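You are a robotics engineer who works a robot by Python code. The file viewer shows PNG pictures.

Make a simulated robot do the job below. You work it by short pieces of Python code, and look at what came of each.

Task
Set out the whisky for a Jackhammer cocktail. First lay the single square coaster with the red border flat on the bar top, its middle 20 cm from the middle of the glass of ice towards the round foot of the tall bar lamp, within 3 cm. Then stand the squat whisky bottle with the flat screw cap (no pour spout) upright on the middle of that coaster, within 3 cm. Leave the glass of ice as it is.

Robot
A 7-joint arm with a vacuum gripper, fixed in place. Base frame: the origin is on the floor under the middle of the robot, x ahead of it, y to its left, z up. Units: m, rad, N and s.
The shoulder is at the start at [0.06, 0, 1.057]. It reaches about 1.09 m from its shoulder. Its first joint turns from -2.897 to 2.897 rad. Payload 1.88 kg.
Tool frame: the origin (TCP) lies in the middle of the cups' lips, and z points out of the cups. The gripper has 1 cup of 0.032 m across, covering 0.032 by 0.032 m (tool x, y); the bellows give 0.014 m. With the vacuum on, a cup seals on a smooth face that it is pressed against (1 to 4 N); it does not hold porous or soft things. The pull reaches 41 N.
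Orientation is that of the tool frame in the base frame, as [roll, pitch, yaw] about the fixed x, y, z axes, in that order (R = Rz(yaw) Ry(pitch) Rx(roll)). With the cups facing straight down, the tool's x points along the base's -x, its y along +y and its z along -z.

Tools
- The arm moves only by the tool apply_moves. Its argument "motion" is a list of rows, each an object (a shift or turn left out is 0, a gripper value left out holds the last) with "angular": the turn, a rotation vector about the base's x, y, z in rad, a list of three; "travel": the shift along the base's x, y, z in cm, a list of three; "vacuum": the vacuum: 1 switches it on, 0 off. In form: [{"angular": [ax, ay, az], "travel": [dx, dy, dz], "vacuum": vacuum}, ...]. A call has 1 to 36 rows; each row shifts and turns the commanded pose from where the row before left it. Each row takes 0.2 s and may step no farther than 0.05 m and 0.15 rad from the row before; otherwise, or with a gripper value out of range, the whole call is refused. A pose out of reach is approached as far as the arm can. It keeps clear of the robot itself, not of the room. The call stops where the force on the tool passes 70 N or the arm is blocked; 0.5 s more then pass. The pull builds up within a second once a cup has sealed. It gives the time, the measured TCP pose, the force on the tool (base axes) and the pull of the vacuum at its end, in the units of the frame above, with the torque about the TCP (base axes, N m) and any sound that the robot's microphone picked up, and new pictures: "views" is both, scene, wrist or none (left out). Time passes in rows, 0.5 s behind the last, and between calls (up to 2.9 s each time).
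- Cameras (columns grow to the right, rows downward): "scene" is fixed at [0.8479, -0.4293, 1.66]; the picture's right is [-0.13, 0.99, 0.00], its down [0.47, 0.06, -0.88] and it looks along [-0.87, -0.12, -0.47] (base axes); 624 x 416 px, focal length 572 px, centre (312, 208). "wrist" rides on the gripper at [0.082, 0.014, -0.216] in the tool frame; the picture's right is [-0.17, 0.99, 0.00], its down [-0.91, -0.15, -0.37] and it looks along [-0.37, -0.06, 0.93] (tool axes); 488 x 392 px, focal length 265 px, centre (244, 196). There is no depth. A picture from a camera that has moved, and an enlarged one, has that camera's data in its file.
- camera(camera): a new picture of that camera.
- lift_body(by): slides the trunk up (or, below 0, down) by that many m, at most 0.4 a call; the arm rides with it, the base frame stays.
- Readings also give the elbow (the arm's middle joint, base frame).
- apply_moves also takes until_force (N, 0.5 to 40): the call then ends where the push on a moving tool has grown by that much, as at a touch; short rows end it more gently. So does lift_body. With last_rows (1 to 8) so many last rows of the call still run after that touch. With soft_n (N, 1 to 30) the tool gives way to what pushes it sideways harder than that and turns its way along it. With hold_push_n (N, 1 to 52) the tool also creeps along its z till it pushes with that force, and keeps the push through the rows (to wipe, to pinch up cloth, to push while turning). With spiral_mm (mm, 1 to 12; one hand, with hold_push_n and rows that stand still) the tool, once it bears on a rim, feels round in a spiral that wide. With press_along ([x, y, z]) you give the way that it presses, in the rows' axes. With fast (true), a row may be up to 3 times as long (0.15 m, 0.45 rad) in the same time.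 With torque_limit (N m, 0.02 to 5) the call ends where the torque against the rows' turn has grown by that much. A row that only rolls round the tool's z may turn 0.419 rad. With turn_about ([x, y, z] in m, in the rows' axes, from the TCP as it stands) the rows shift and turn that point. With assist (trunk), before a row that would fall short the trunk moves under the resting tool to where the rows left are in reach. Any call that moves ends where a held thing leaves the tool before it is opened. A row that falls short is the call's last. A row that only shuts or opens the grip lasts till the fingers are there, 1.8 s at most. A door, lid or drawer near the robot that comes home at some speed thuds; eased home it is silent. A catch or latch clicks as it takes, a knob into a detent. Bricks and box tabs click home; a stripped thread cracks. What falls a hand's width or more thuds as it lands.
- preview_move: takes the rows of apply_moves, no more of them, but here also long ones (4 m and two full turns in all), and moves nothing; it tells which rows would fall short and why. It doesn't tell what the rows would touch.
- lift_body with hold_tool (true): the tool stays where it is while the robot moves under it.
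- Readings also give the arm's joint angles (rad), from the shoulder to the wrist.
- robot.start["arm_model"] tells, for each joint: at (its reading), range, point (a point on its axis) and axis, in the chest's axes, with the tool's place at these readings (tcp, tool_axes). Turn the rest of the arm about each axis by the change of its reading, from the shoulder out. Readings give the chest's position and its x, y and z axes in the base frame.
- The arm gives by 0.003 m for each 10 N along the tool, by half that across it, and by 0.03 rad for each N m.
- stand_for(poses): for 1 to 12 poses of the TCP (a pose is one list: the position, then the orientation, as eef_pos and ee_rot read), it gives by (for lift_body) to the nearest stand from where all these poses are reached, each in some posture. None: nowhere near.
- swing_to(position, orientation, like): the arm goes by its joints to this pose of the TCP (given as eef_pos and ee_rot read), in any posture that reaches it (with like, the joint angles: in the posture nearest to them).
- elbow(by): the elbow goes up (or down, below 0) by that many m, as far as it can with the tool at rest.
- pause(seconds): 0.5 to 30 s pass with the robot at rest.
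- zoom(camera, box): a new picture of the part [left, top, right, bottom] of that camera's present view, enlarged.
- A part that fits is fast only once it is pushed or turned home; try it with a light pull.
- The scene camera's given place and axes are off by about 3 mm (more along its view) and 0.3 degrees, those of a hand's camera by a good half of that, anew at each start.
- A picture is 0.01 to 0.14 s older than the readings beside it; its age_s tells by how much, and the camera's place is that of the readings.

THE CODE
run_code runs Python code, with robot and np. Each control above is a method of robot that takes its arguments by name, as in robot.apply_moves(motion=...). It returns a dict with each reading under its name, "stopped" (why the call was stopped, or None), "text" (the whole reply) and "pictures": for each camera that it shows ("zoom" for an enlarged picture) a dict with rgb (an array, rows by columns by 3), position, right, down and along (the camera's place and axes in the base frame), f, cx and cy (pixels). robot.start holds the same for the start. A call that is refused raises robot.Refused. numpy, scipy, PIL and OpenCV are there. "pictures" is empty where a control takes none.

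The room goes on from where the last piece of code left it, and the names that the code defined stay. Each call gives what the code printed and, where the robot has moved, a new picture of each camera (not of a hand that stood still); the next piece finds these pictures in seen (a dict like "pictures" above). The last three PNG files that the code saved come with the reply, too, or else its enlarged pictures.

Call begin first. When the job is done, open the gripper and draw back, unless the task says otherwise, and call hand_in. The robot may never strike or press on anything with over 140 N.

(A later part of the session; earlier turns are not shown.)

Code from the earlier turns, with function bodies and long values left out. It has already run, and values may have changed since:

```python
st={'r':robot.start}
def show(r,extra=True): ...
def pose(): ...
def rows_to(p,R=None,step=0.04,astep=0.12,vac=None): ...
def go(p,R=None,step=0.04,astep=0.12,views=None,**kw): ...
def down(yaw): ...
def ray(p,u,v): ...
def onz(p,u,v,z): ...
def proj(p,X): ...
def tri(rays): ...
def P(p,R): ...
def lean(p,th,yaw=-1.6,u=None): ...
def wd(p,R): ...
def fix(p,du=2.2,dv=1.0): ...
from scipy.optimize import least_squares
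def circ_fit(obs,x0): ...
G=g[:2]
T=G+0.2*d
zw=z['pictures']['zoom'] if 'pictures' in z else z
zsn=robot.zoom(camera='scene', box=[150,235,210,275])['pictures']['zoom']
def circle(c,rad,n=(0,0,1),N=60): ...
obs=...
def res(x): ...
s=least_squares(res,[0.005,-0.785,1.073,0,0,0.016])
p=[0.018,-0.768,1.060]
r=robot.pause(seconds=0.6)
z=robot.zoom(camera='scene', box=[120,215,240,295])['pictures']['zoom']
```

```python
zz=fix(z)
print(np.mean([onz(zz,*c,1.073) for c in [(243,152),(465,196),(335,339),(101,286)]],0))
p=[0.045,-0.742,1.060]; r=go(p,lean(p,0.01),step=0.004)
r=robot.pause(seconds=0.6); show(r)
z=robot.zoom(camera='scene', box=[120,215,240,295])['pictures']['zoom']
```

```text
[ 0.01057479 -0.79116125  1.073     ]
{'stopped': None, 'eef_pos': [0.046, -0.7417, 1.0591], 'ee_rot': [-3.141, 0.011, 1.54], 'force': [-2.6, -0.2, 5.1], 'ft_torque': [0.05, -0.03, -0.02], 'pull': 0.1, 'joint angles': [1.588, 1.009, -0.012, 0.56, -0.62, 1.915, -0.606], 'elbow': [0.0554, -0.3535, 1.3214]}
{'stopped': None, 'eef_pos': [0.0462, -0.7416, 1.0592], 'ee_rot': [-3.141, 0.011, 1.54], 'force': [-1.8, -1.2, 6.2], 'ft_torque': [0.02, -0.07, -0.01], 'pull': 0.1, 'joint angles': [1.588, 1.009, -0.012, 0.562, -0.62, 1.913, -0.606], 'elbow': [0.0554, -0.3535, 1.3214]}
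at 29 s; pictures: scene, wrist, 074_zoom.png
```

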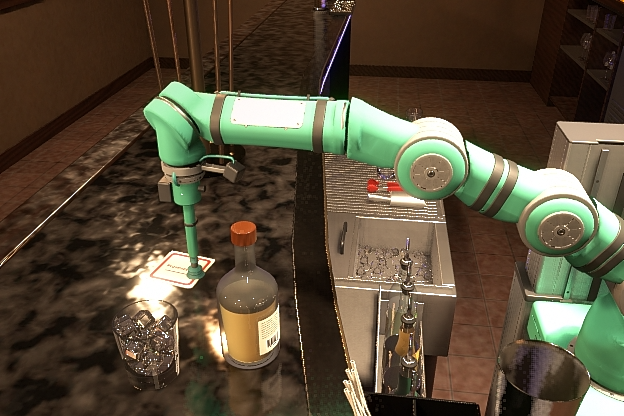

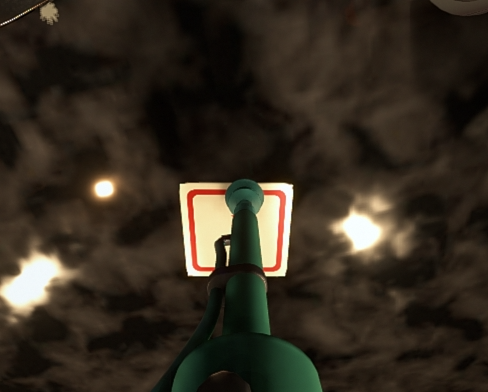

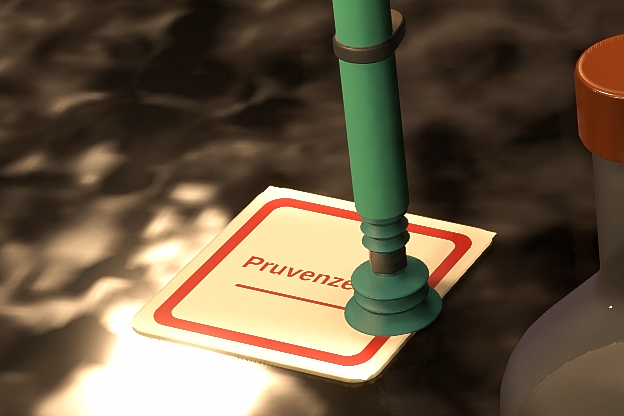

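```python
zz=fix(z)
cc=np.mean([onz(zz,*c,1.073) for c in [(270,186),(496,233),(368,383),(131,324)]],0); print(cc)
r=robot.apply_moves(motion=[{'vacuum':0}]+[{'travel':[0,0,0.6]}]*4); show(r)
p=[cc[0]+0.003,cc[1]+0.020,1.082]; Rg=lean(p,0.05); print(p,wd(p,Rg)); r=go(p,Rg,step=0.01)
r=robot.apply_moves(motion=[{'travel':[0,0,-0.2],'vacuum':1}]*9+[{}]*5); show(r)
z=robot.zoom(camera='scene', box=[120,215,240,295])['pictures']['zoom']
```

```text
[ 0.03196309 -0.77281644  1.073     ]
{'stopped': None, 'eef_pos': [0.0461, -0.7409, 1.084], 'ee_rot': [3.141, 0.009, 1.54], 'force': [0.2, 0.8, 0.1], 'ft_torque': [0.0, -0.02, 0.03], 'pull': 0.1, 'joint angles': [1.588, 1.058, -0.075, 0.497, -0.679, 2.028, -0.665], 'elbow': [0.0554, -0.359, 1.3137]}
[np.float64(0.03496308949842564), np.float64(-0.7528164396144438), 1.082] 0.7764876506368487
{'stopped': None, 'eef_pos': [0.0366, -0.7531, 1.0792], 'ee_rot': [-3.141, 0.05, 1.54], 'force': [0.7, 0.2, -0.3], 'ft_torque': [0.02, -0.04, -0.02], 'pull': 0.1, 'joint angles': [1.602, 1.045, -0.056, 0.501, -0.639, 1.951, -0.637], 'elbow': [0.0491, -0.3572, 1.3166]}
{'stopped': None, 'eef_pos': [0.0341, -0.7537, 1.0643], 'ee_rot': [-3.14, 0.049, 1.541], 'force': [0.5, -0.9, 3.2], 'ft_torque': [0.06, -0.01, 0.03], 'pull': 0.0, 'joint angles': [1.602, 1.011, -0.012, 0.546, -0.6, 1.876, -0.599], 'elbow': [0.051, -0.3557, 1.3226]}
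at 36 s; pictures: scene, wrist, 079_zoom.png
```

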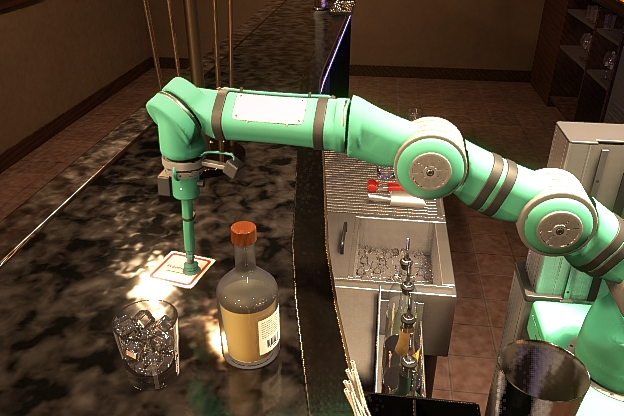

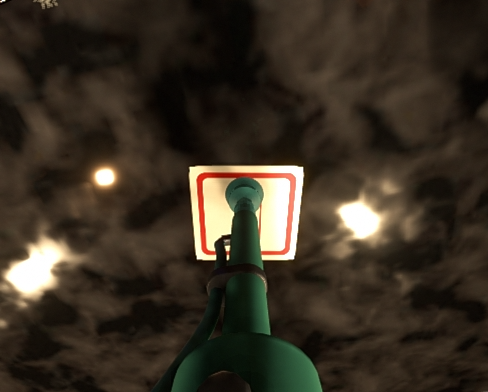

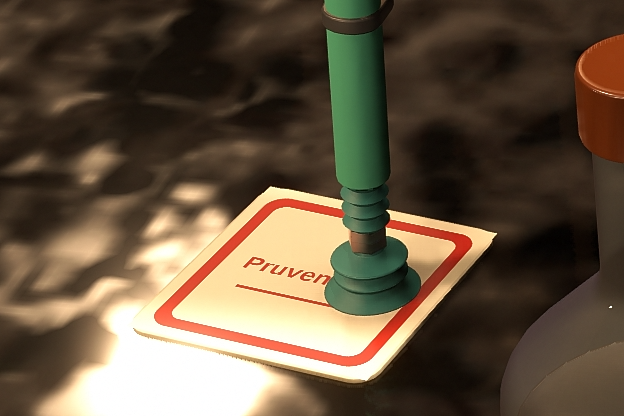

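```python
r=robot.apply_moves(motion=[{'travel':[0,0,-0.2]}]*2+[{}]*5); show(r)
if r['pull']<5:
    r=robot.apply_moves(motion=[{'vacuum':0}]+[{'travel':[0.4,0.08,0]}]*10); show(r)
z=robot.zoom(camera='scene', box=[120,225,240,305])['pictures']['zoom']
```

```text
{'stopped': None, 'eef_pos': [0.0342, -0.7538, 1.0614], 'ee_rot': [-3.14, 0.049, 1.539], 'force': [1.0, 0.1, 4.8], 'ft_torque': [0.01, 0.01, 0.01], 'pull': 0.0, 'joint angles': [1.602, 1.007, -0.007, 0.553, -0.595, 1.864, -0.593], 'elbow': [0.051, -0.3557, 1.3226]}
{'stopped': None, 'eef_pos': [0.0736, -0.7455, 1.0598], 'ee_rot': [-3.14, 0.049, 1.539], 'force': [-1.6, -0.6, 4.8], 'ft_torque': [0.04, -0.05, 0.02], 'pull': 0.1, 'joint angles': [1.55, 0.935, 0.04, 0.621, -0.569, 1.805, -0.513], 'elbow': [0.0664, -0.3455, 1.3393]}
at 40 s; pictures: scene, wrist, 083_zoom.png
```

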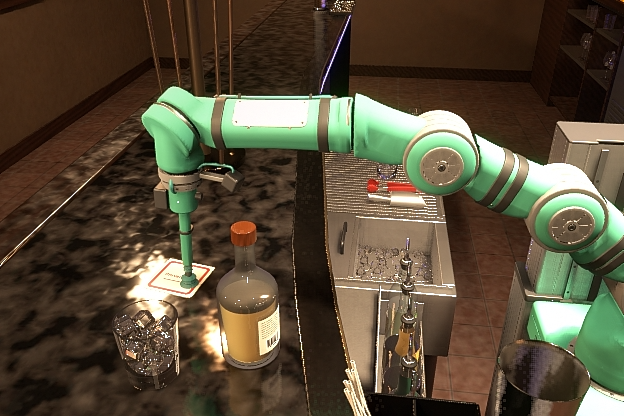

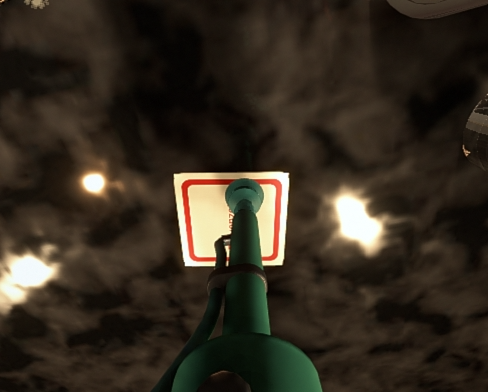

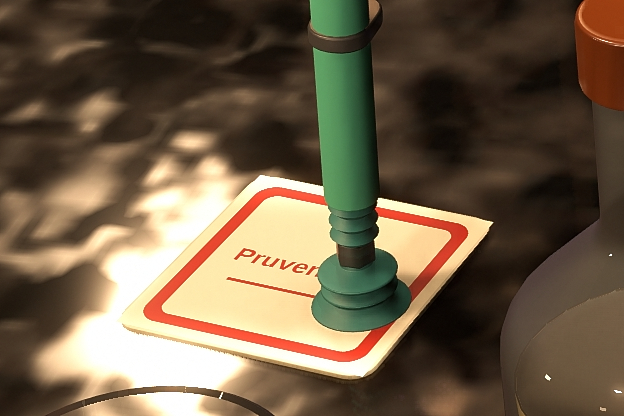

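```python
zz=fix(z)
cc=np.mean([onz(zz,*c,1.073) for c in [(259,175),(493,222),(364,377),(120,320)]],0); print(cc)
goal=np.array([0.087,-0.752])
r=robot.apply_moves(motion=[{'travel':[0,0,0.6]}]*4); show(r)
p=[cc[0],cc[1]+0.010,1.082]; Rg=lean(p,0.06); print(p,wd(p,Rg)); r=go(p,Rg,step=0.01)
r=go([p[0],p[1],1.0605],step=0.003)
d=(goal-cc[:2])*1.3; n=int(np.linalg.norm(d)/0.004)+1
r=robot.apply_moves(motion=[{'travel':[d[0]*100/n,d[1]*100/n,0]}]*n); show(r)
r=robot.apply_moves(motion=[{'travel':[0,0,0.6]}]*4+[{'travel':[0,0.6,1.5]}]*3); show(r)
z=robot.zoom(camera='scene', box=[120,235,240,315])['pictures']['zoom']
zw=robot.zoom(camera='wrist', box=[170,140,320,260])['pictures']['zoom']
```

```text
[ 0.05747583 -0.76663366  1.073     ]
{'stopped': None, 'eef_pos': [0.0755, -0.7449, 1.0823], 'ee_rot': [-3.14, 0.047, 1.539], 'force': [0.0, -0.3, -0.4], 'ft_torque': [0.0, -0.02, -0.02], 'pull': 0.1, 'joint angles': [1.548, 0.97, -0.01, 0.571, -0.614, 1.897, -0.555], 'elbow': [0.0647, -0.3513, 1.3322]}
[np.float64(0.05747582710718563), np.float64(-0.7566336625814841), 1.082] 0.7767678395776644
{'stopped': None, 'eef_pos': [0.0573, -0.757, 1.0821], 'ee_rot': [3.14, 0.065, 1.548], 'force': [0.0, -0.1, 0.0], 'ft_torque': [0.01, 0.01, 0.0], 'pull': 0.0, 'joint angles': [1.574, 1.037, -0.049, 0.506, -0.627, 1.93, -0.607], 'elbow': [0.059, -0.3583, 1.3187]}
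{'stopped': None, 'eef_pos': [0.0572, -0.757, 1.0628], 'ee_rot': [3.139, 0.064, 1.548], 'force': [-0.4, -0.8, 4.3], 'ft_torque': [0.01, -0.04, -0.01], 'pull': 0.1, 'joint angles': [1.574, 0.995, 0.003, 0.559, -0.581, 1.84, -0.56], 'elbow': [0.0595, -0.3566, 1.3261]}
{'stopped': None, 'eef_pos': [0.0949, -0.7392, 1.0624], 'ee_rot': [3.14, 0.065, 1.547], 'force': [-1.5, 0.4, 3.9], 'ft_torque': [0.0, -0.04, -0.03], 'pull': 0.0, 'joint angles': [1.522, 0.864, 0.086, 0.686, -0.536, 1.733, -0.459], 'elbow': [0.0766, -0.3342, 1.3529]}
{'stopped': None, 'eef_pos': [0.0956, -0.7215, 1.1302], 'ee_rot': [3.14, 0.064, 1.547], 'force': [0.5, 0.7, -1.0], 'ft_torque': [0.0, 0.0, 0.0], 'pull': 0.2, 'joint angles': [1.52, 0.831, 0.016, 0.672, -0.611, 1.892, -0.534], 'elbow': [0.077, -0.3219, 1.3789]}
at 49 s; pictures: scene, wrist, 090_zoom.png, 091_zoom.png
```

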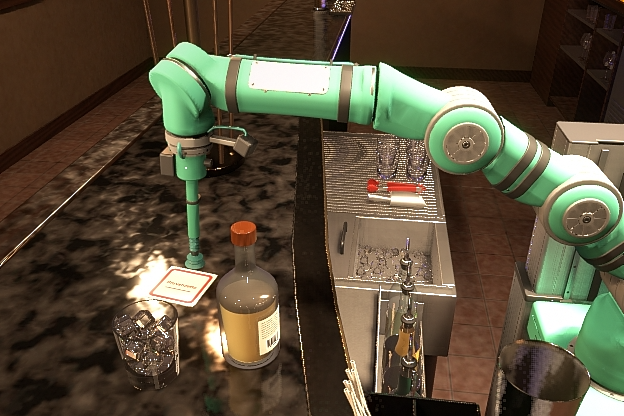

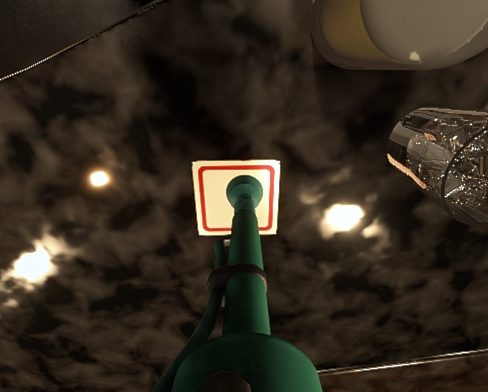

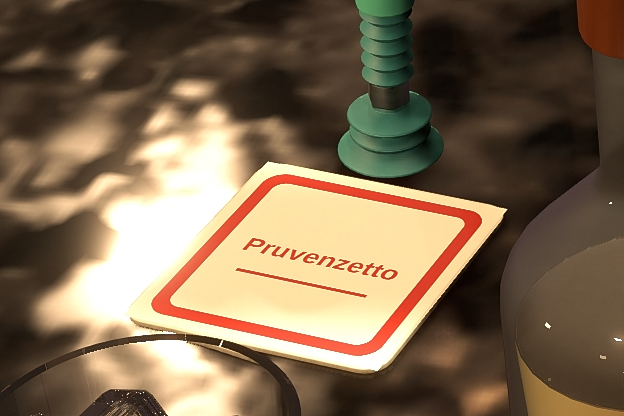

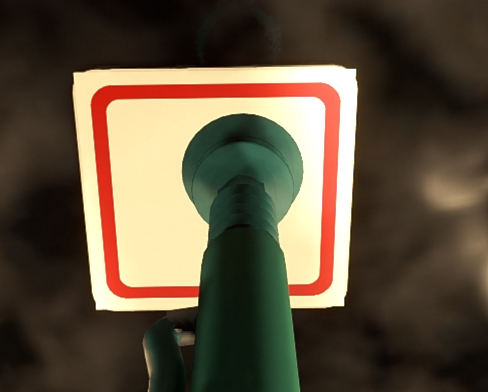

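```python
zz=fix(z); zw_=zw
C=[tri([ray(zz,*a),ray(zw_,*b)]) for a,b in [((506,209),(73,72)),((382,372),(357,69)),((127,317),(344,306)),((268,162),(95,310))]]
for X,e in C: print(X.round(4),np.round(e,4))
CC=np.mean([c[0] for c in C],0); print(CC, 'off goal',CC[:2]-T, 'from glass',np.linalg.norm(CC[:2]-G))
p=[0.07,-0.66,1.22]; r=go(p,lean(p,0.1))
p=[0.08,-0.60,1.33]; r=go(p,lean(p,0.1))
p=[0.17,-0.575,1.34]; r=go(p,lean(p,0.1))
w5=robot.zoom(camera='wrist', box=[220,140,400,285])['pictures']['zoom']
s5=robot.zoom(camera='scene', box=[190,160,310,260])['pictures']['zoom']
```

```text
[ 0.0444 -0.7018  1.0737] [0.0001 0.0001]
[ 0.1345 -0.7175  1.0732] [0.0008 0.0008]
[ 0.118  -0.8075  1.0732] [0.0005 0.0005]
[ 0.0276 -0.7919  1.0734] [0.0001 0.0001]
[ 0.08110662 -0.75467046  1.07339   ] off goal [-0.00559432  0.00917734] from glass 0.20396469771487954
{'stopped': None, 'eef_pos': [0.0702, -0.6588, 1.2207], 'ee_rot': [3.141, 0.097, 1.542], 'force': [0.1, 0.2, -0.2], 'ft_torque': [-0.01, -0.01, 0.0], 'pull': 0.0, 'joint angles': [1.553, 0.562, 0.04, 0.874, -0.62, 1.906, -0.567], 'elbow': [0.0643, -0.2505, 1.4499]}
{'stopped': None, 'eef_pos': [0.0793, -0.6034, 1.3281], 'ee_rot': [3.136, 0.099, 1.539], 'force': [0.3, 0.0, 0.2], 'ft_torque': [0.0, -0.01, 0.01], 'pull': 0.0, 'joint angles': [1.538, 0.531, -0.084, 0.799, -0.81, 2.251, -0.747], 'elbow': [0.0675, -0.2238, 1.4743]}
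{'stopped': None, 'eef_pos': [0.17, -0.5743, 1.3402], 'ee_rot': [3.125, 0.096, 1.537], 'force': [-1.0, -0.5, -0.7], 'ft_torque': [0.01, -0.02, 0.0], 'pull': 0.1, 'joint angles': [1.379, 0.471, -0.07, 0.845, -0.817, 2.255, -0.588], 'elbow': [0.0972, -0.1992, 1.4858]}
at 53 s; pictures: scene, wrist, 096_zoom.png, 097_zoom.png
```

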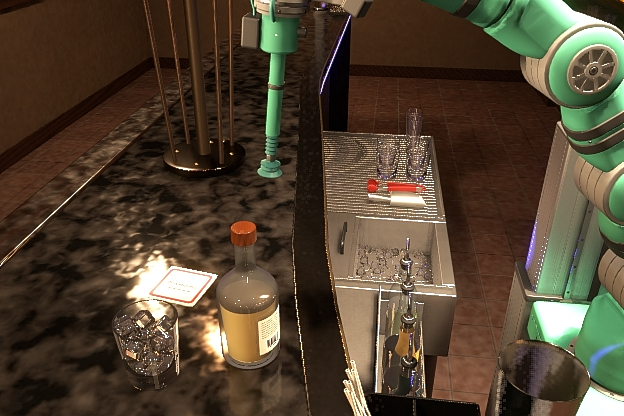

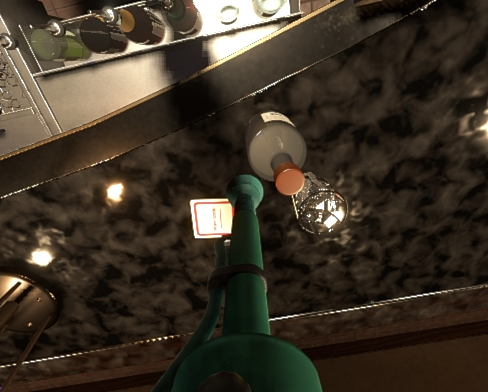

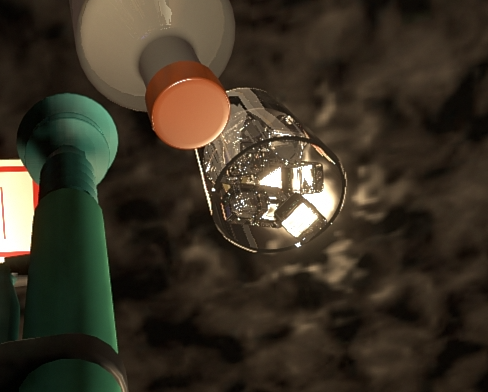

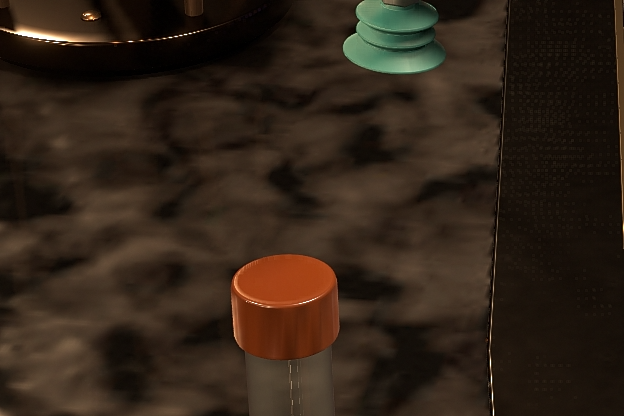

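```python
print('cup',proj(s5,pose()[0]),proj(fix(s5),pose()[0]), proj(w5,pose()[0]))
print(tri([ray(fix(s5),285,279),ray(w5,190,113)]))
s6=robot.zoom(camera='scene', box=[213,213,273,253])['pictures']['zoom']
w6=robot.zoom(camera='wrist', box=[220,150,320,230])['pictures']['zoom']
s7=robot.zoom(camera='scene', box=[140,215,380,375])['pictures']['zoom']
```

```text
cup [401.525375    53.64325117] [392.37391394  49.48349614] [ 62.77375193 141.46962902]
(array([ 0.2196214 , -0.60106064,  1.28205091]), [0.00024287424372850287, 0.00024287424372851558])
at 53 s; pictures: 099_zoom.png, 100_zoom.png, 101_zoom.png
```

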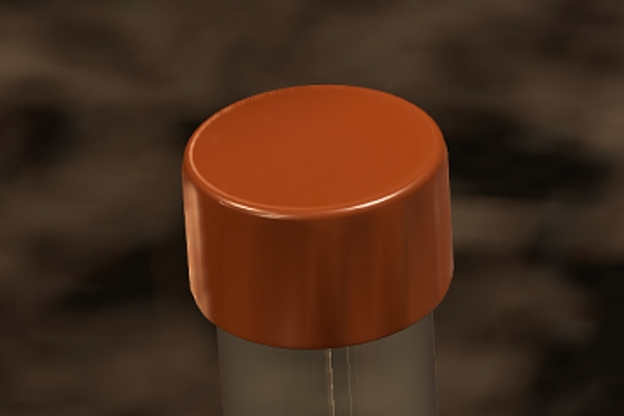

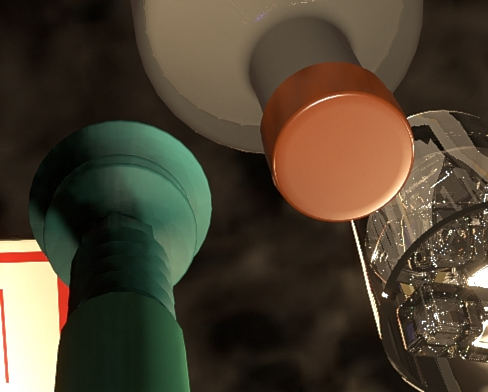

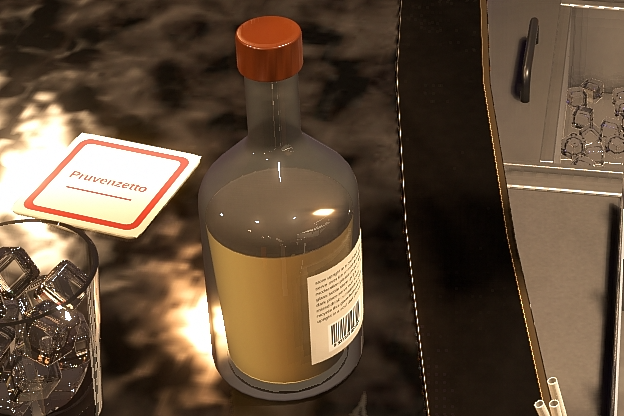

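```python
p=[0.2185,-0.601,1.305]; print(robot.preview_move(motion=rows_to(p,lean(p,0.03)))['text'])
r=go([0.21,-0.595,1.32],lean(p,0.06),step=0.02)
p=[0.2185,-0.601,1.291]; r=go(p,lean(p,0.0),step=0.01)
r=robot.pause(seconds=0.5); show(r)
s6=robot.zoom(camera='scene', box=[198,195,288,255])['pictures']['zoom']
w6=robot.zoom(camera='wrist', box=[204,150,285,215])['pictures']['zoom']
```

```text
every row is in reach
{'stopped': None, 'eef_pos': [0.2123, -0.5931, 1.3199], 'ee_rot': [3.117, 0.066, 1.545], 'force': [-1.0, 0.4, 0.5], 'ft_torque': [-0.01, -0.04, 0.02], 'pull': 0.0, 'joint angles': [1.323, 0.602, -0.096, 0.721, -0.864, 2.34, -0.593], 'elbow': [0.1206, -0.2377, 1.4599]}
{'stopped': None, 'eef_pos': [0.2175, -0.601, 1.2906], 'ee_rot': [3.137, -0.006, 1.539], 'force': [-0.6, -0.1, -0.6], 'ft_torque': [0.03, 0.0, -0.01], 'pull': 0.1, 'joint angles': [1.316, 0.721, -0.124, 0.632, -0.962, 2.478, -0.679], 'elbow': [0.1307, -0.2685, 1.4327]}
{'stopped': None, 'eef_pos': [0.2173, -0.6011, 1.2903], 'ee_rot': [3.137, -0.008, 1.539], 'force': [0.7, -0.5, 0.8], 'ft_torque': [0.0, 0.01, -0.02], 'pull': 0.1, 'joint angles': [1.316, 0.723, -0.124, 0.632, -0.963, 2.478, -0.681], 'elbow': [0.1307, -0.2685, 1.4327]}
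at 55 s; pictures: scene, wrist, 106_zoom.png, 107_zoom.png
```

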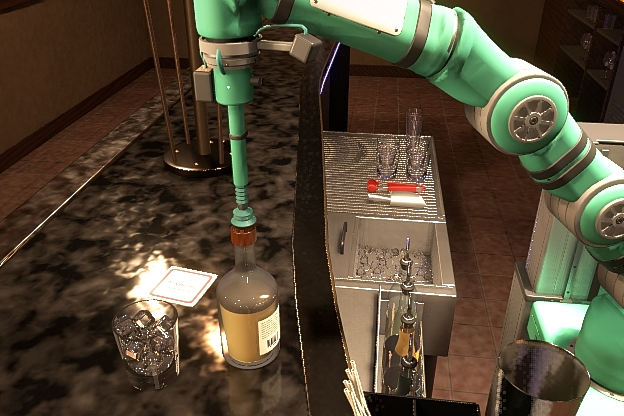

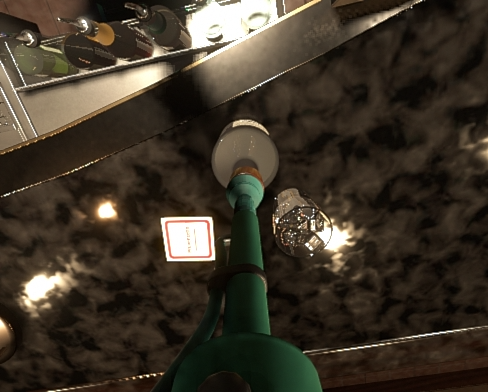

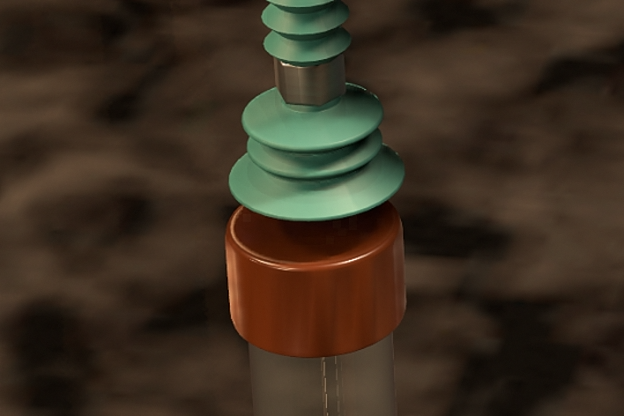

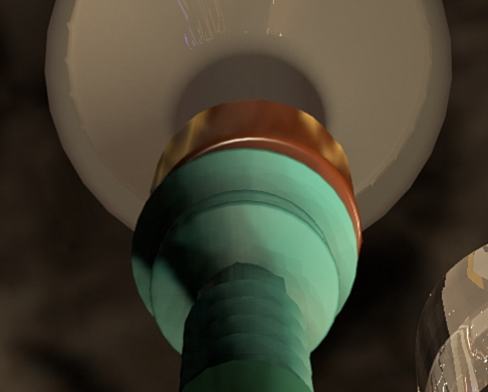

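```python
r=robot.apply_moves(motion=[{'travel':[0.04,-0.08,-0.2]}]+[{'travel':[0,0,-0.2],'vacuum':1}]*6+[{}]*6); show(r)
print(r['text'])
s6=robot.zoom(camera='scene', box=[198,195,288,255])['pictures']['zoom']
w6=robot.zoom(camera='wrist', box=[204,150,285,215])['pictures']['zoom']
```

```text
{'stopped': None, 'eef_pos': [0.2167, -0.6007, 1.281], 'ee_rot': [3.137, -0.002, 1.539], 'force': [3.5, -2.7, 3.8], 'ft_torque': [-0.04, 0.02, 0.0], 'pull': 40.6, 'joint angles': [1.316, 0.674, -0.084, 0.691, -0.885, 2.372, -0.602], 'elbow': [0.1263, -0.2565, 1.4412]}
clock: 58.1
eef_pos: [0.2167, -0.6007, 1.281]
ee_rot: [3.137, -0.002, 1.539]
force: [3.5, -2.7, 3.8]
mean force: [3.9, -2.78, 5.01]
ft_torque: [-0.04, 0.02, 0.0]
pull: 40.6
joint angles: [1.316, 0.674, -0.084, 0.691, -0.885, 2.372, -0.602]
elbow: [0.1263, -0.2565, 1.4412]
joints allow a turn about the tool's z of: [4.014, -2.269]
trunk travel left (down, up): [-0.585, 0.005]
chest position: [-0.0001, 0.0005, 1.142]
chest axes: [[1.0, 0.0, 0.0006], [0.0, 1.0, -0.0004], [-0.0006, 0.0004, 1.0]]
at 58 s; pictures: scene, wrist, 110_zoom.png, 111_zoom.png
```

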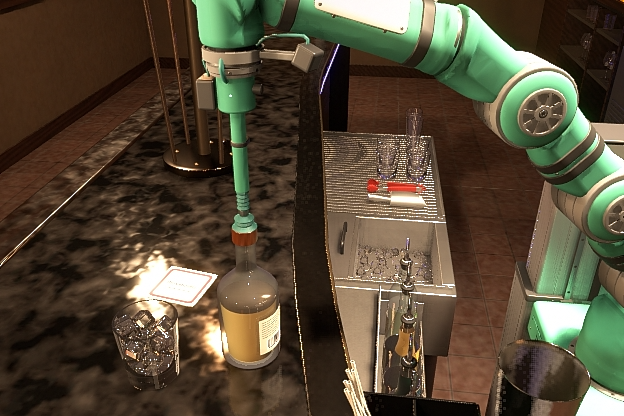

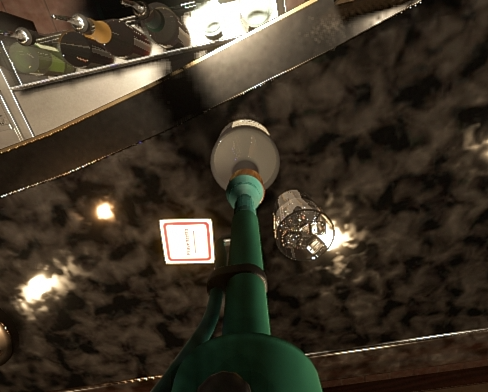

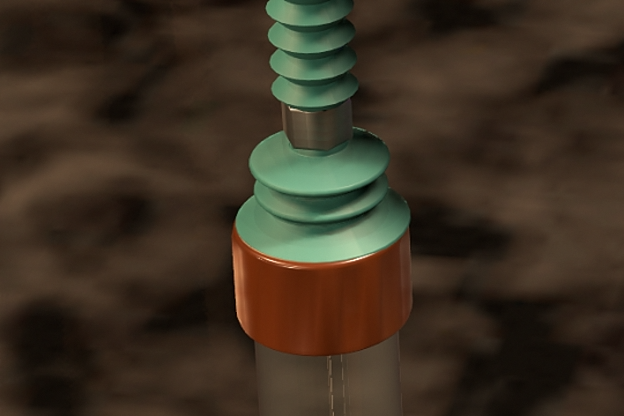

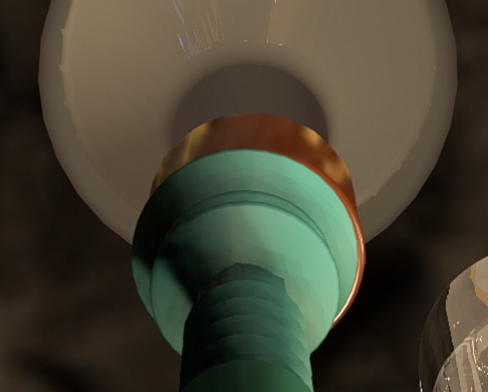

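```python
r=robot.apply_moves(motion=[{'travel':[0.05,-0.05,0.2]}]*2+[{'travel':[0,0,0.25]}]*6); show(r)
r=robot.pause(seconds=1.5); show(r); print(r['text'])
s7=robot.zoom(camera='scene', box=[110,195,380,375])['pictures']['zoom']
```

```text
{'stopped': None, 'eef_pos': [0.2196, -0.6043, 1.2977], 'ee_rot': [3.138, -0.009, 1.539], 'force': [2.3, -0.1, -10.2], 'ft_torque': [0.01, 0.01, 0.02], 'pull': 41.6, 'joint angles': [1.314, 0.798, -0.171, 0.541, -1.072, 2.616, -0.787], 'elbow': [0.1349, -0.2819, 1.4182]}
{'stopped': None, 'eef_pos': [0.219, -0.6039, 1.2977], 'ee_rot': [3.138, -0.009, 1.539], 'force': [1.6, -1.0, -10.7], 'ft_torque': [-0.01, 0.0, 0.01], 'pull': 40.8, 'joint angles': [1.314, 0.796, -0.169, 0.543, -1.07, 2.615, -0.785], 'elbow': [0.1349, -0.2819, 1.4182]}
clock: 61.7
eef_pos: [0.219, -0.6039, 1.2977]
ee_rot: [3.138, -0.009, 1.539]
force: [1.6, -1.0, -10.7]
mean force: [2.24, -0.54, -10.01]
ft_torque: [-0.01, 0.0, 0.01]
pull: 40.8
joint angles: [1.314, 0.796, -0.169, 0.543, -1.07, 2.615, -0.785]
elbow: [0.1349, -0.2819, 1.4182]
trunk travel left (down, up): [-0.585, 0.005]
chest position: [-0.0008, -0.0002, 1.1419]
chest axes: [[1.0, 0.0, 0.0004], [0.0, 1.0, 0.0002], [-0.0004, -0.0002, 1.0]]
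at 62 s; pictures: scene, wrist, 115_zoom.png
```

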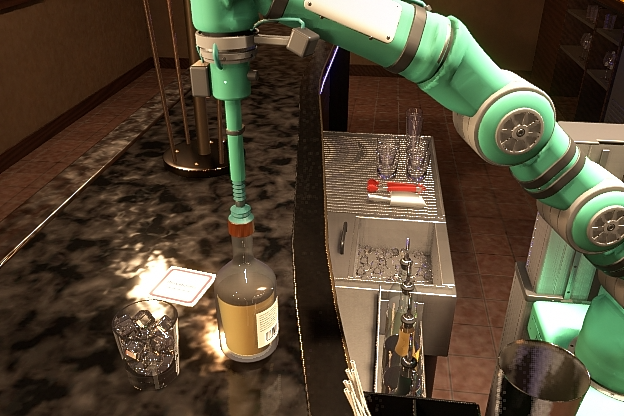

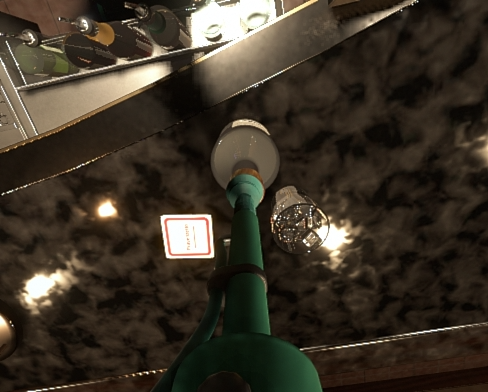

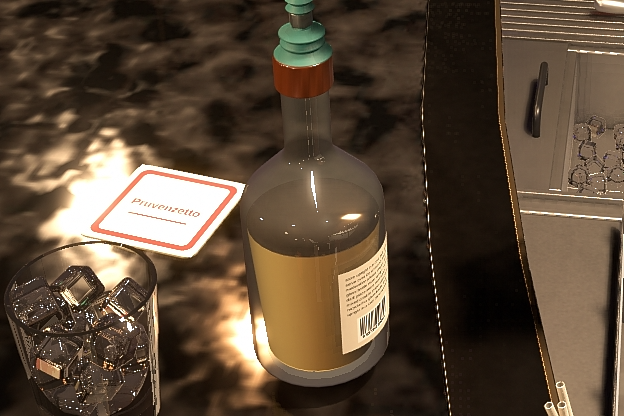

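```python
U=np.array([0.028,-1,0]);U/=np.linalg.norm(U)
p=[0.16,-0.625,1.298]; r=go(p,lean(p,0.06,u=U),step=0.006,astep=0.01)
r=robot.pause(seconds=1.0); show(r); print(r['mean force'])
a1=robot.zoom(camera='scene', box=[110,185,380,365])['pictures']['zoom']
r=go(p,lean(p,0.16,u=U),step=0.006,astep=0.01)
r=robot.pause(seconds=1.0); show(r); print(r['mean force'])
a2=robot.zoom(camera='scene', box=[110,185,380,365])['pictures']['zoom']
```

```text
{'stopped': None, 'eef_pos': [0.1592, -0.6226, 1.2959], 'ee_rot': [-3.138, 0.059, 1.546], 'force': [2.4, 0.1, -9.8], 'ft_torque': [0.05, -0.03, 0.03], 'pull': 40.8, 'joint angles': [1.405, 0.668, -0.103, 0.682, -0.873, 2.323, -0.67], 'elbow': [0.1058, -0.2601, 1.4424]}
{'stopped': None, 'eef_pos': [0.1591, -0.6227, 1.296], 'ee_rot': [-3.138, 0.059, 1.544], 'force': [2.6, 0.1, -9.5], 'ft_torque': [0.07, -0.02, 0.01], 'pull': 40.8, 'joint angles': [1.405, 0.668, -0.103, 0.681, -0.873, 2.323, -0.67], 'elbow': [0.1058, -0.2601, 1.4424]}
[2.24, -0.53, -9.83]
{'stopped': None, 'eef_pos': [0.16, -0.6245, 1.2992], 'ee_rot': [3.125, 0.161, 1.538], 'force': [2.0, -0.8, -9.6], 'ft_torque': [0.18, 0.01, 0.03], 'pull': 40.9, 'joint angles': [1.403, 0.496, -0.014, 0.853, -0.689, 2.019, -0.475], 'elbow': [0.0945, -0.2195, 1.473]}
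{'stopped': None, 'eef_pos': [0.16, -0.6243, 1.2989], 'ee_rot': [3.125, 0.159, 1.538], 'force': [2.8, -0.5, -8.7], 'ft_torque': [0.24, 0.03, -0.02], 'pull': 40.6, 'joint angles': [1.403, 0.494, -0.012, 0.857, -0.688, 2.018, -0.475], 'elbow': [0.0945, -0.2195, 1.473]}
[2.11, -0.17, -9.88]
at 69 s; pictures: scene, wrist, 119_zoom.png, 122_zoom.png
```

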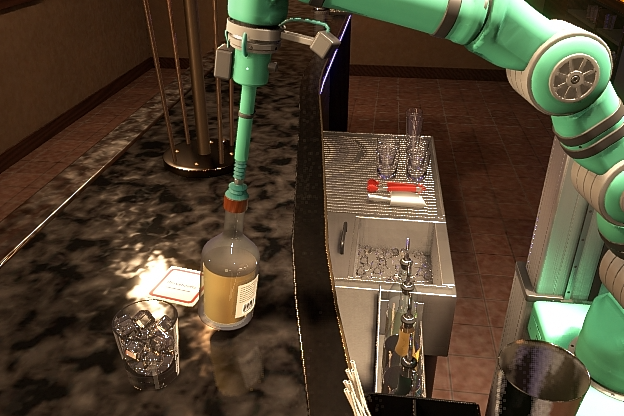

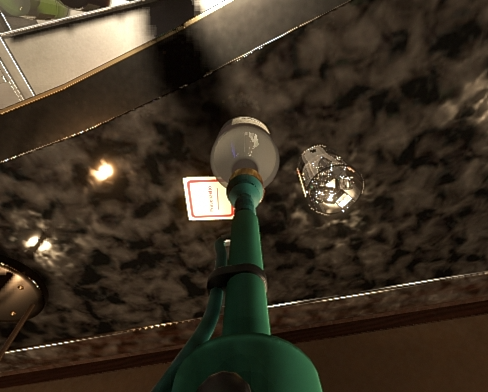

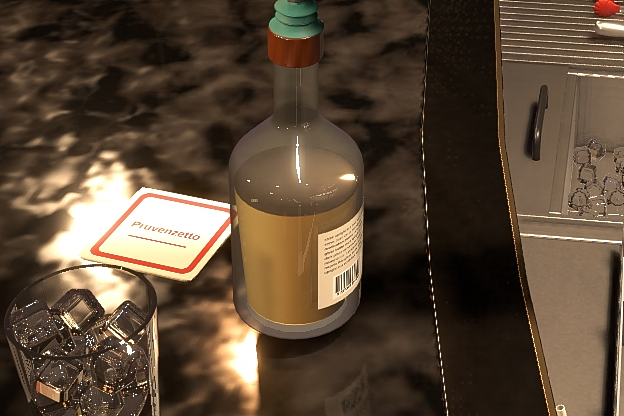

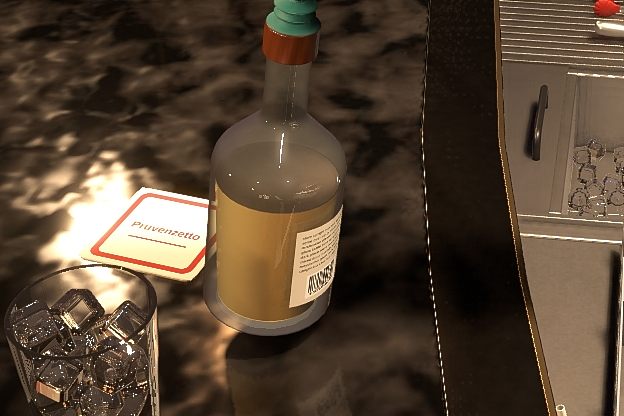

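```python
p=[0.15,-0.628,1.297]; r=go(p,lean(p,0.0,u=U),step=0.006,astep=0.012)
r=go([0.15,-0.628,1.290],lean(p,0.0,u=U),step=0.003)
for i in range(12):
    r=robot.apply_moves(motion=[{'travel':[0,0,-0.15]},{},{}]); st['r']=r
    print(r['eef_pos'],r['ee_rot'],r['mean force'],r['ft_torque'],r['pull'])
    if r['mean force'][2]>-0.5: break
a1=robot.zoom(camera='scene', box=[110,185,380,365])['pictures']['zoom']
```

```text
{'stopped': None, 'eef_pos': [0.1504, -0.6295, 1.2973], 'ee_rot': [-3.139, 0.008, 1.544], 'force': [1.7, -2.3, -10.2], 'ft_torque': [-0.01, 0.03, 0.03], 'pull': 40.6, 'joint angles': [1.424, 0.887, -0.197, 0.414, -1.197, 2.751, -1.023], 'elbow': [0.1047, -0.3074, 1.3993]}
{'stopped': None, 'eef_pos': [0.1506, -0.6288, 1.2901], 'ee_rot': [3.14, -0.001, 1.545], 'force': [1.4, -0.8, -9.5], 'ft_torque': [0.0, 0.01, 0.02], 'pull': 41.0, 'joint angles': [1.426, 0.834, -0.168, 0.492, -1.084, 2.621, -0.911], 'elbow': [0.102, -0.297, 1.4081]}
[0.1508, -0.6304, 1.2893] [-3.141, 0.001, 1.545] [1.83, -1.28, -9.99] [-0.02, 0.0, 0.0] 40.9
[0.1509, -0.6275, 1.288] [-3.141, 0.001, 1.545] [1.81, -1.05, -9.12] [-0.01, -0.04, 0.03] 40.4
[0.1501, -0.6294, 1.287] [-3.141, 0.001, 1.545] [1.4, -0.99, -10.29] [-0.02, -0.01, 0.05] 40.9
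[0.1515, -0.6284, 1.2843] [-3.141, 0.001, 1.545] [2.32, -0.8, -9.99] [0.0, 0.0, 0.02] 40.9
[0.1503, -0.6282, 1.2837] [-3.141, 0.001, 1.545] [1.83, -1.05, -9.4] [0.0, 0.03, 0.04] 40.8
[0.15, -0.6277, 1.2832] [-3.138, 0.004, 1.545] [1.5, -1.3, -8.27] [0.0, -0.04, 0.04] 40.9
[0.1504, -0.6274, 1.2831] [-3.138, 0.004, 1.545] [1.94, -1.61, -4.74] [0.01, -0.02, 0.02] 40.5
[0.1503, -0.628, 1.2826] [-3.14, 0.006, 1.545] [2.51, -2.03, -0.48] [-0.01, 0.0, 0.02] 41.1
at 79 s; pictures: scene, wrist, 134_zoom.png
```

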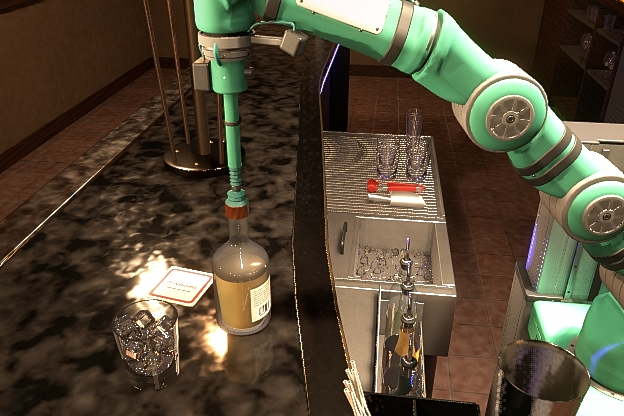

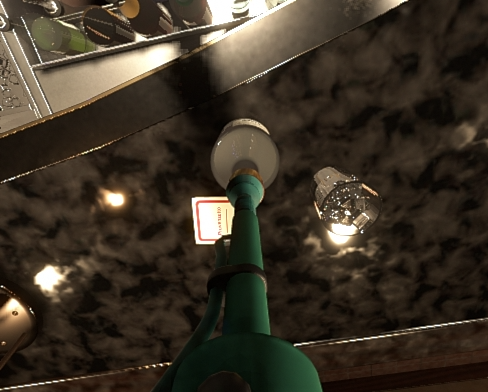

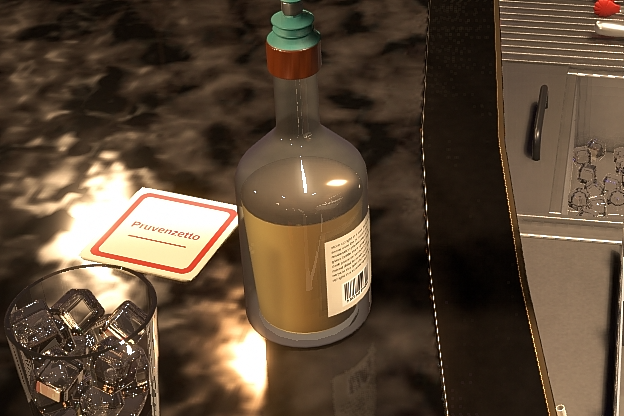

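```python
r=robot.apply_moves(motion=[{'vacuum':0}]*6); show(r)
b0=robot.zoom(camera='scene', box=[192,180,282,240])['pictures']['zoom']
r=robot.apply_moves(motion=[{'travel':[0,0,0.3]}]*5); show(r)
cap=np.array([0.1505,-0.628,1.2828])
Rg=lean(cap,0.2,u=U); zt=Rg.as_matrix()[:,2]
r=go(cap+0.003*U-0.012*zt,Rg,step=0.005,astep=0.03)
r=go(cap+0.003*U-0.008*zt,Rg,step=0.005,astep=0.03)
b1=robot.zoom(camera='scene', box=[192,180,282,240])['pictures']['zoom']
b2=robot.zoom(camera='wrist', box=[204,150,285,215])['pictures']['zoom']
```

```text
{'stopped': None, 'eef_pos': [0.1498, -0.6278, 1.2767], 'ee_rot': [-3.14, -0.005, 1.545], 'force': [0.3, -0.1, 1.6], 'ft_torque': [-0.01, 0.04, 0.01], 'pull': 0.0, 'joint angles': [1.428, 0.749, -0.101, 0.592, -0.951, 2.454, -0.78], 'elbow': [0.1022, -0.2853, 1.4223]}
{'stopped': None, 'eef_pos': [0.1506, -0.6295, 1.2921], 'ee_rot': [-3.14, -0.005, 1.545], 'force': [0.8, 0.5, -0.1], 'ft_torque': [-0.01, -0.01, -0.01], 'pull': 0.0, 'joint angles': [1.428, 0.85, -0.182, 0.473, -1.122, 2.667, -0.953], 'elbow': [0.1005, -0.3006, 1.4085]}
{'stopped': None, 'eef_pos': [0.1507, -0.6273, 1.2951], 'ee_rot': [3.128, 0.204, 1.537], 'force': [0.5, -0.2, 0.6], 'ft_torque': [-0.04, -0.01, -0.01], 'pull': 0.1, 'joint angles': [1.415, 0.405, 0.068, 0.904, -0.635, 1.899, -0.424], 'elbow': [0.0899, -0.1998, 1.4829]}
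{'stopped': None, 'eef_pos': [0.1493, -0.6292, 1.2913], 'ee_rot': [3.128, 0.204, 1.537], 'force': [-0.7, -0.4, 0.0], 'ft_torque': [0.01, 0.01, 0.05], 'pull': 0.1, 'joint angles': [1.417, 0.407, 0.072, 0.904, -0.628, 1.888, -0.422], 'elbow': [0.0909, -0.2029, 1.4844]}
at 84 s; pictures: scene, wrist, 137_zoom.png, 141_zoom.png, 142_zoom.png
```

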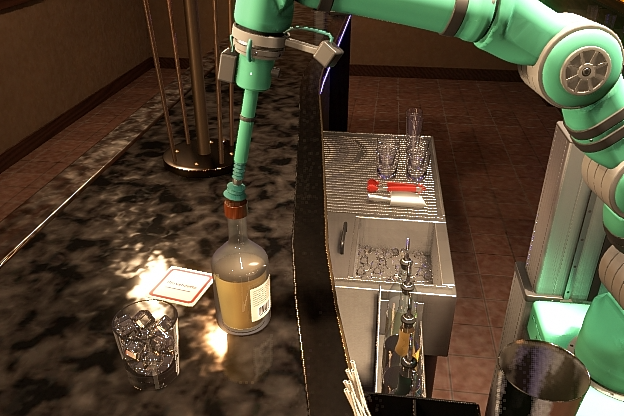

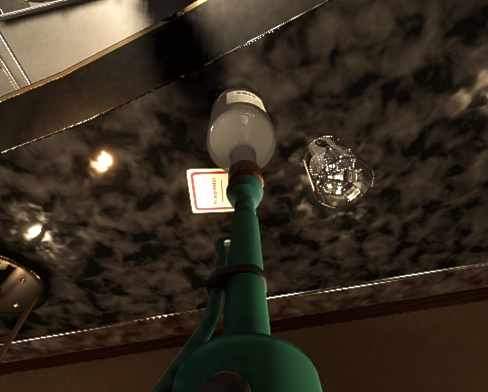

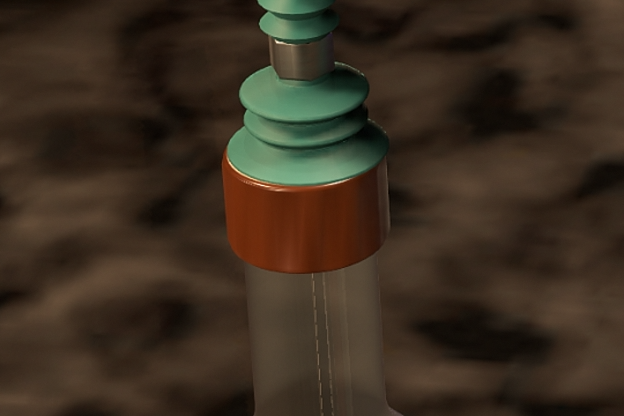

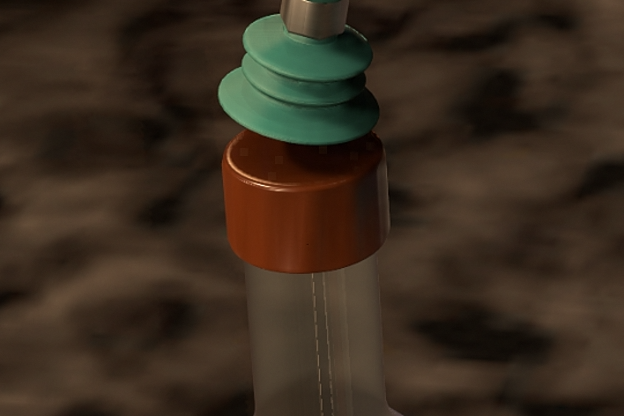

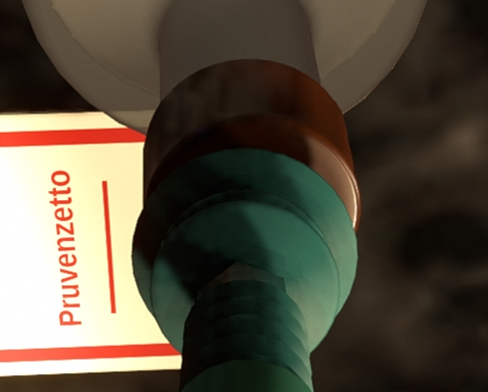

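```python
r=robot.apply_moves(motion=[{'travel':list(map(float,np.array([0.1,0,0])+0.4*zt))},{}]); show(r)
for i in range(10):
    r=robot.apply_moves(motion=[{'travel':list(map(float,0.2*zt)),'vacuum':1},{},{}]); st['r']=r
    print(r['eef_pos'],r['ee_rot'],r['mean force'],r['ft_torque'],r['pull'])
    if r['pull']>5 or r['mean force'][2]>6: break
r=robot.pause(seconds=1.0); show(r); print(r['mean force'])
b1=robot.zoom(camera='scene', box=[192,180,282,240])['pictures']['zoom']
b2=robot.zoom(camera='wrist', box=[204,150,285,215])['pictures']['zoom']
a1=robot.zoom(camera='scene', box=[110,185,380,365])['pictures']['zoom']
```

```text
{'stopped': None, 'eef_pos': [0.1499, -0.6297, 1.2877], 'ee_rot': [3.128, 0.204, 1.537], 'force': [-0.3, -0.1, 0.0], 'ft_torque': [0.03, -0.04, 0.0], 'pull': 0.1, 'joint angles': [1.415, 0.403, 0.08, 0.913, -0.621, 1.873, -0.412], 'elbow': [0.0926, -0.1982, 1.4837]}
[0.1502, -0.6297, 1.286] [3.128, 0.204, 1.537] [-0.3, -0.09, -0.28] [0.0, 0.0, 0.01] 0.1
[0.1504, -0.6289, 1.2823] [3.128, 0.192, 1.537] [0.12, 1.9, -0.25] [0.52, -0.01, -0.03] 40.5
{'stopped': None, 'eef_pos': [0.1502, -0.6287, 1.2825], 'ee_rot': [3.128, 0.185, 1.537], 'force': [-0.1, 3.3, -1.0], 'ft_torque': [0.55, 0.01, -0.03], 'pull': 40.0, 'joint angles': [1.417, 0.417, 0.077, 0.906, -0.627, 1.89, -0.422], 'elbow': [0.0923, -0.2067, 1.4783]}
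[0.87, 3.47, 0.02]
at 87 s; pictures: scene, wrist, 148_zoom.png, 149_zoom.png, 150_zoom.png
```

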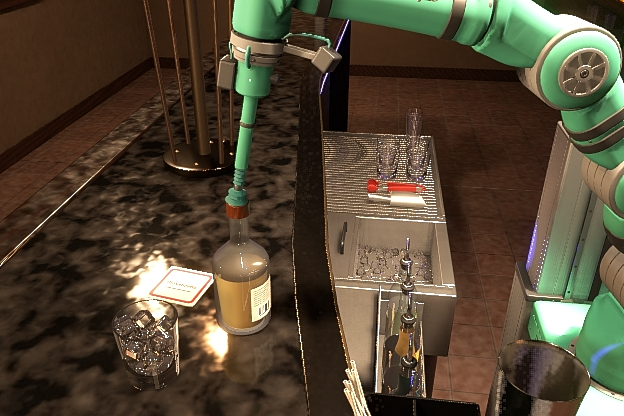

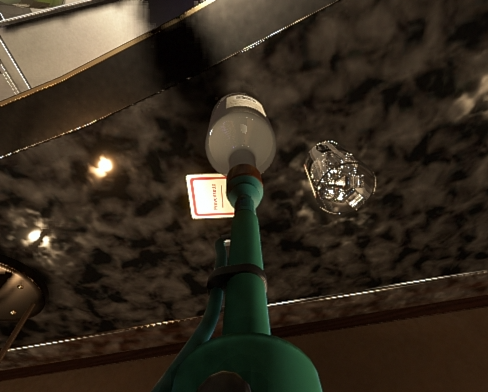

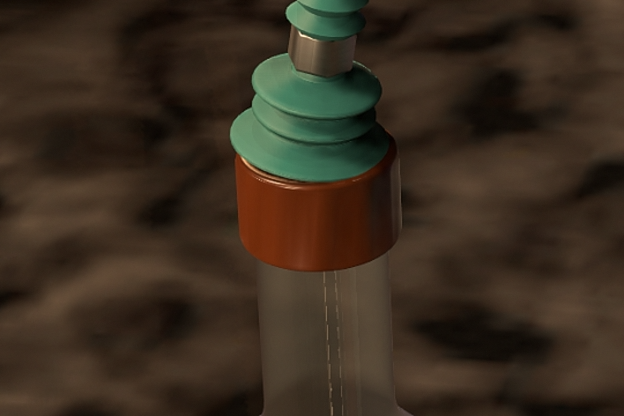

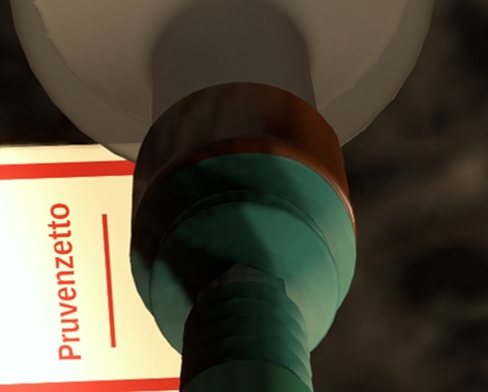

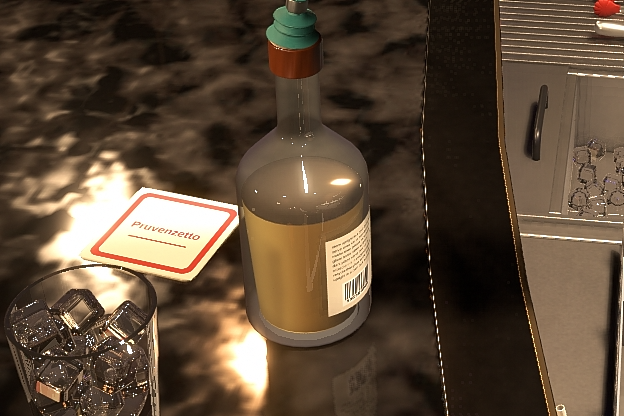

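```python
ax=np.cross([0,0,-1.],U)
r=robot.apply_moves(motion=[{'travel':list(map(float,0.1*U))}]*2+[{},{}]); st['r']=r
print(r['eef_pos'],r['ee_rot'],r['mean force'],r['ft_torque'],r['pull'])
for i in range(5):
    r=robot.apply_moves(motion=[{'angular':list(map(float,ax*0.013)),'travel':[0,0,0.018]}]*2+[{},{}]); st['r']=r
    print(r['eef_pos'],r['ee_rot'],r.get('mean force'),r['ft_torque'],r['pull'],r['stopped'])
    if r['pull']<30 or r['stopped']: break
b1=robot.zoom(camera='scene', box=[192,180,282,240])['pictures']['zoom']
a1=robot.zoom(camera='scene', box=[110,185,380,365])['pictures']['zoom']
```

```text
[0.1512, -0.6294, 1.2824] [3.128, 0.185, 1.537] [0.29, 3.89, -0.26] [0.55, 0.01, -0.03] 40.9
[0.1514, -0.6293, 1.2828] [3.128, 0.204, 1.535] [-0.12, 3.74, 0.06] [0.56, 0.0, -0.02] 40.5 None
[0.1497, -0.6302, 1.2845] [3.13, 0.233, 1.536] [0.33, 2.42, -0.14] [0.55, -0.02, 0.01] 41.0 None
[0.1509, -0.6341, 1.2841] [3.131, 0.275, 1.535] [0.34, -0.1, 0.69] [-0.02, 0.01, 0.01] 0.1 stopped in row 4: the held thing left the tool; the commanded pose is now the measured one
at 91 s; pictures: scene, wrist, 156_zoom.png, 157_zoom.png
```

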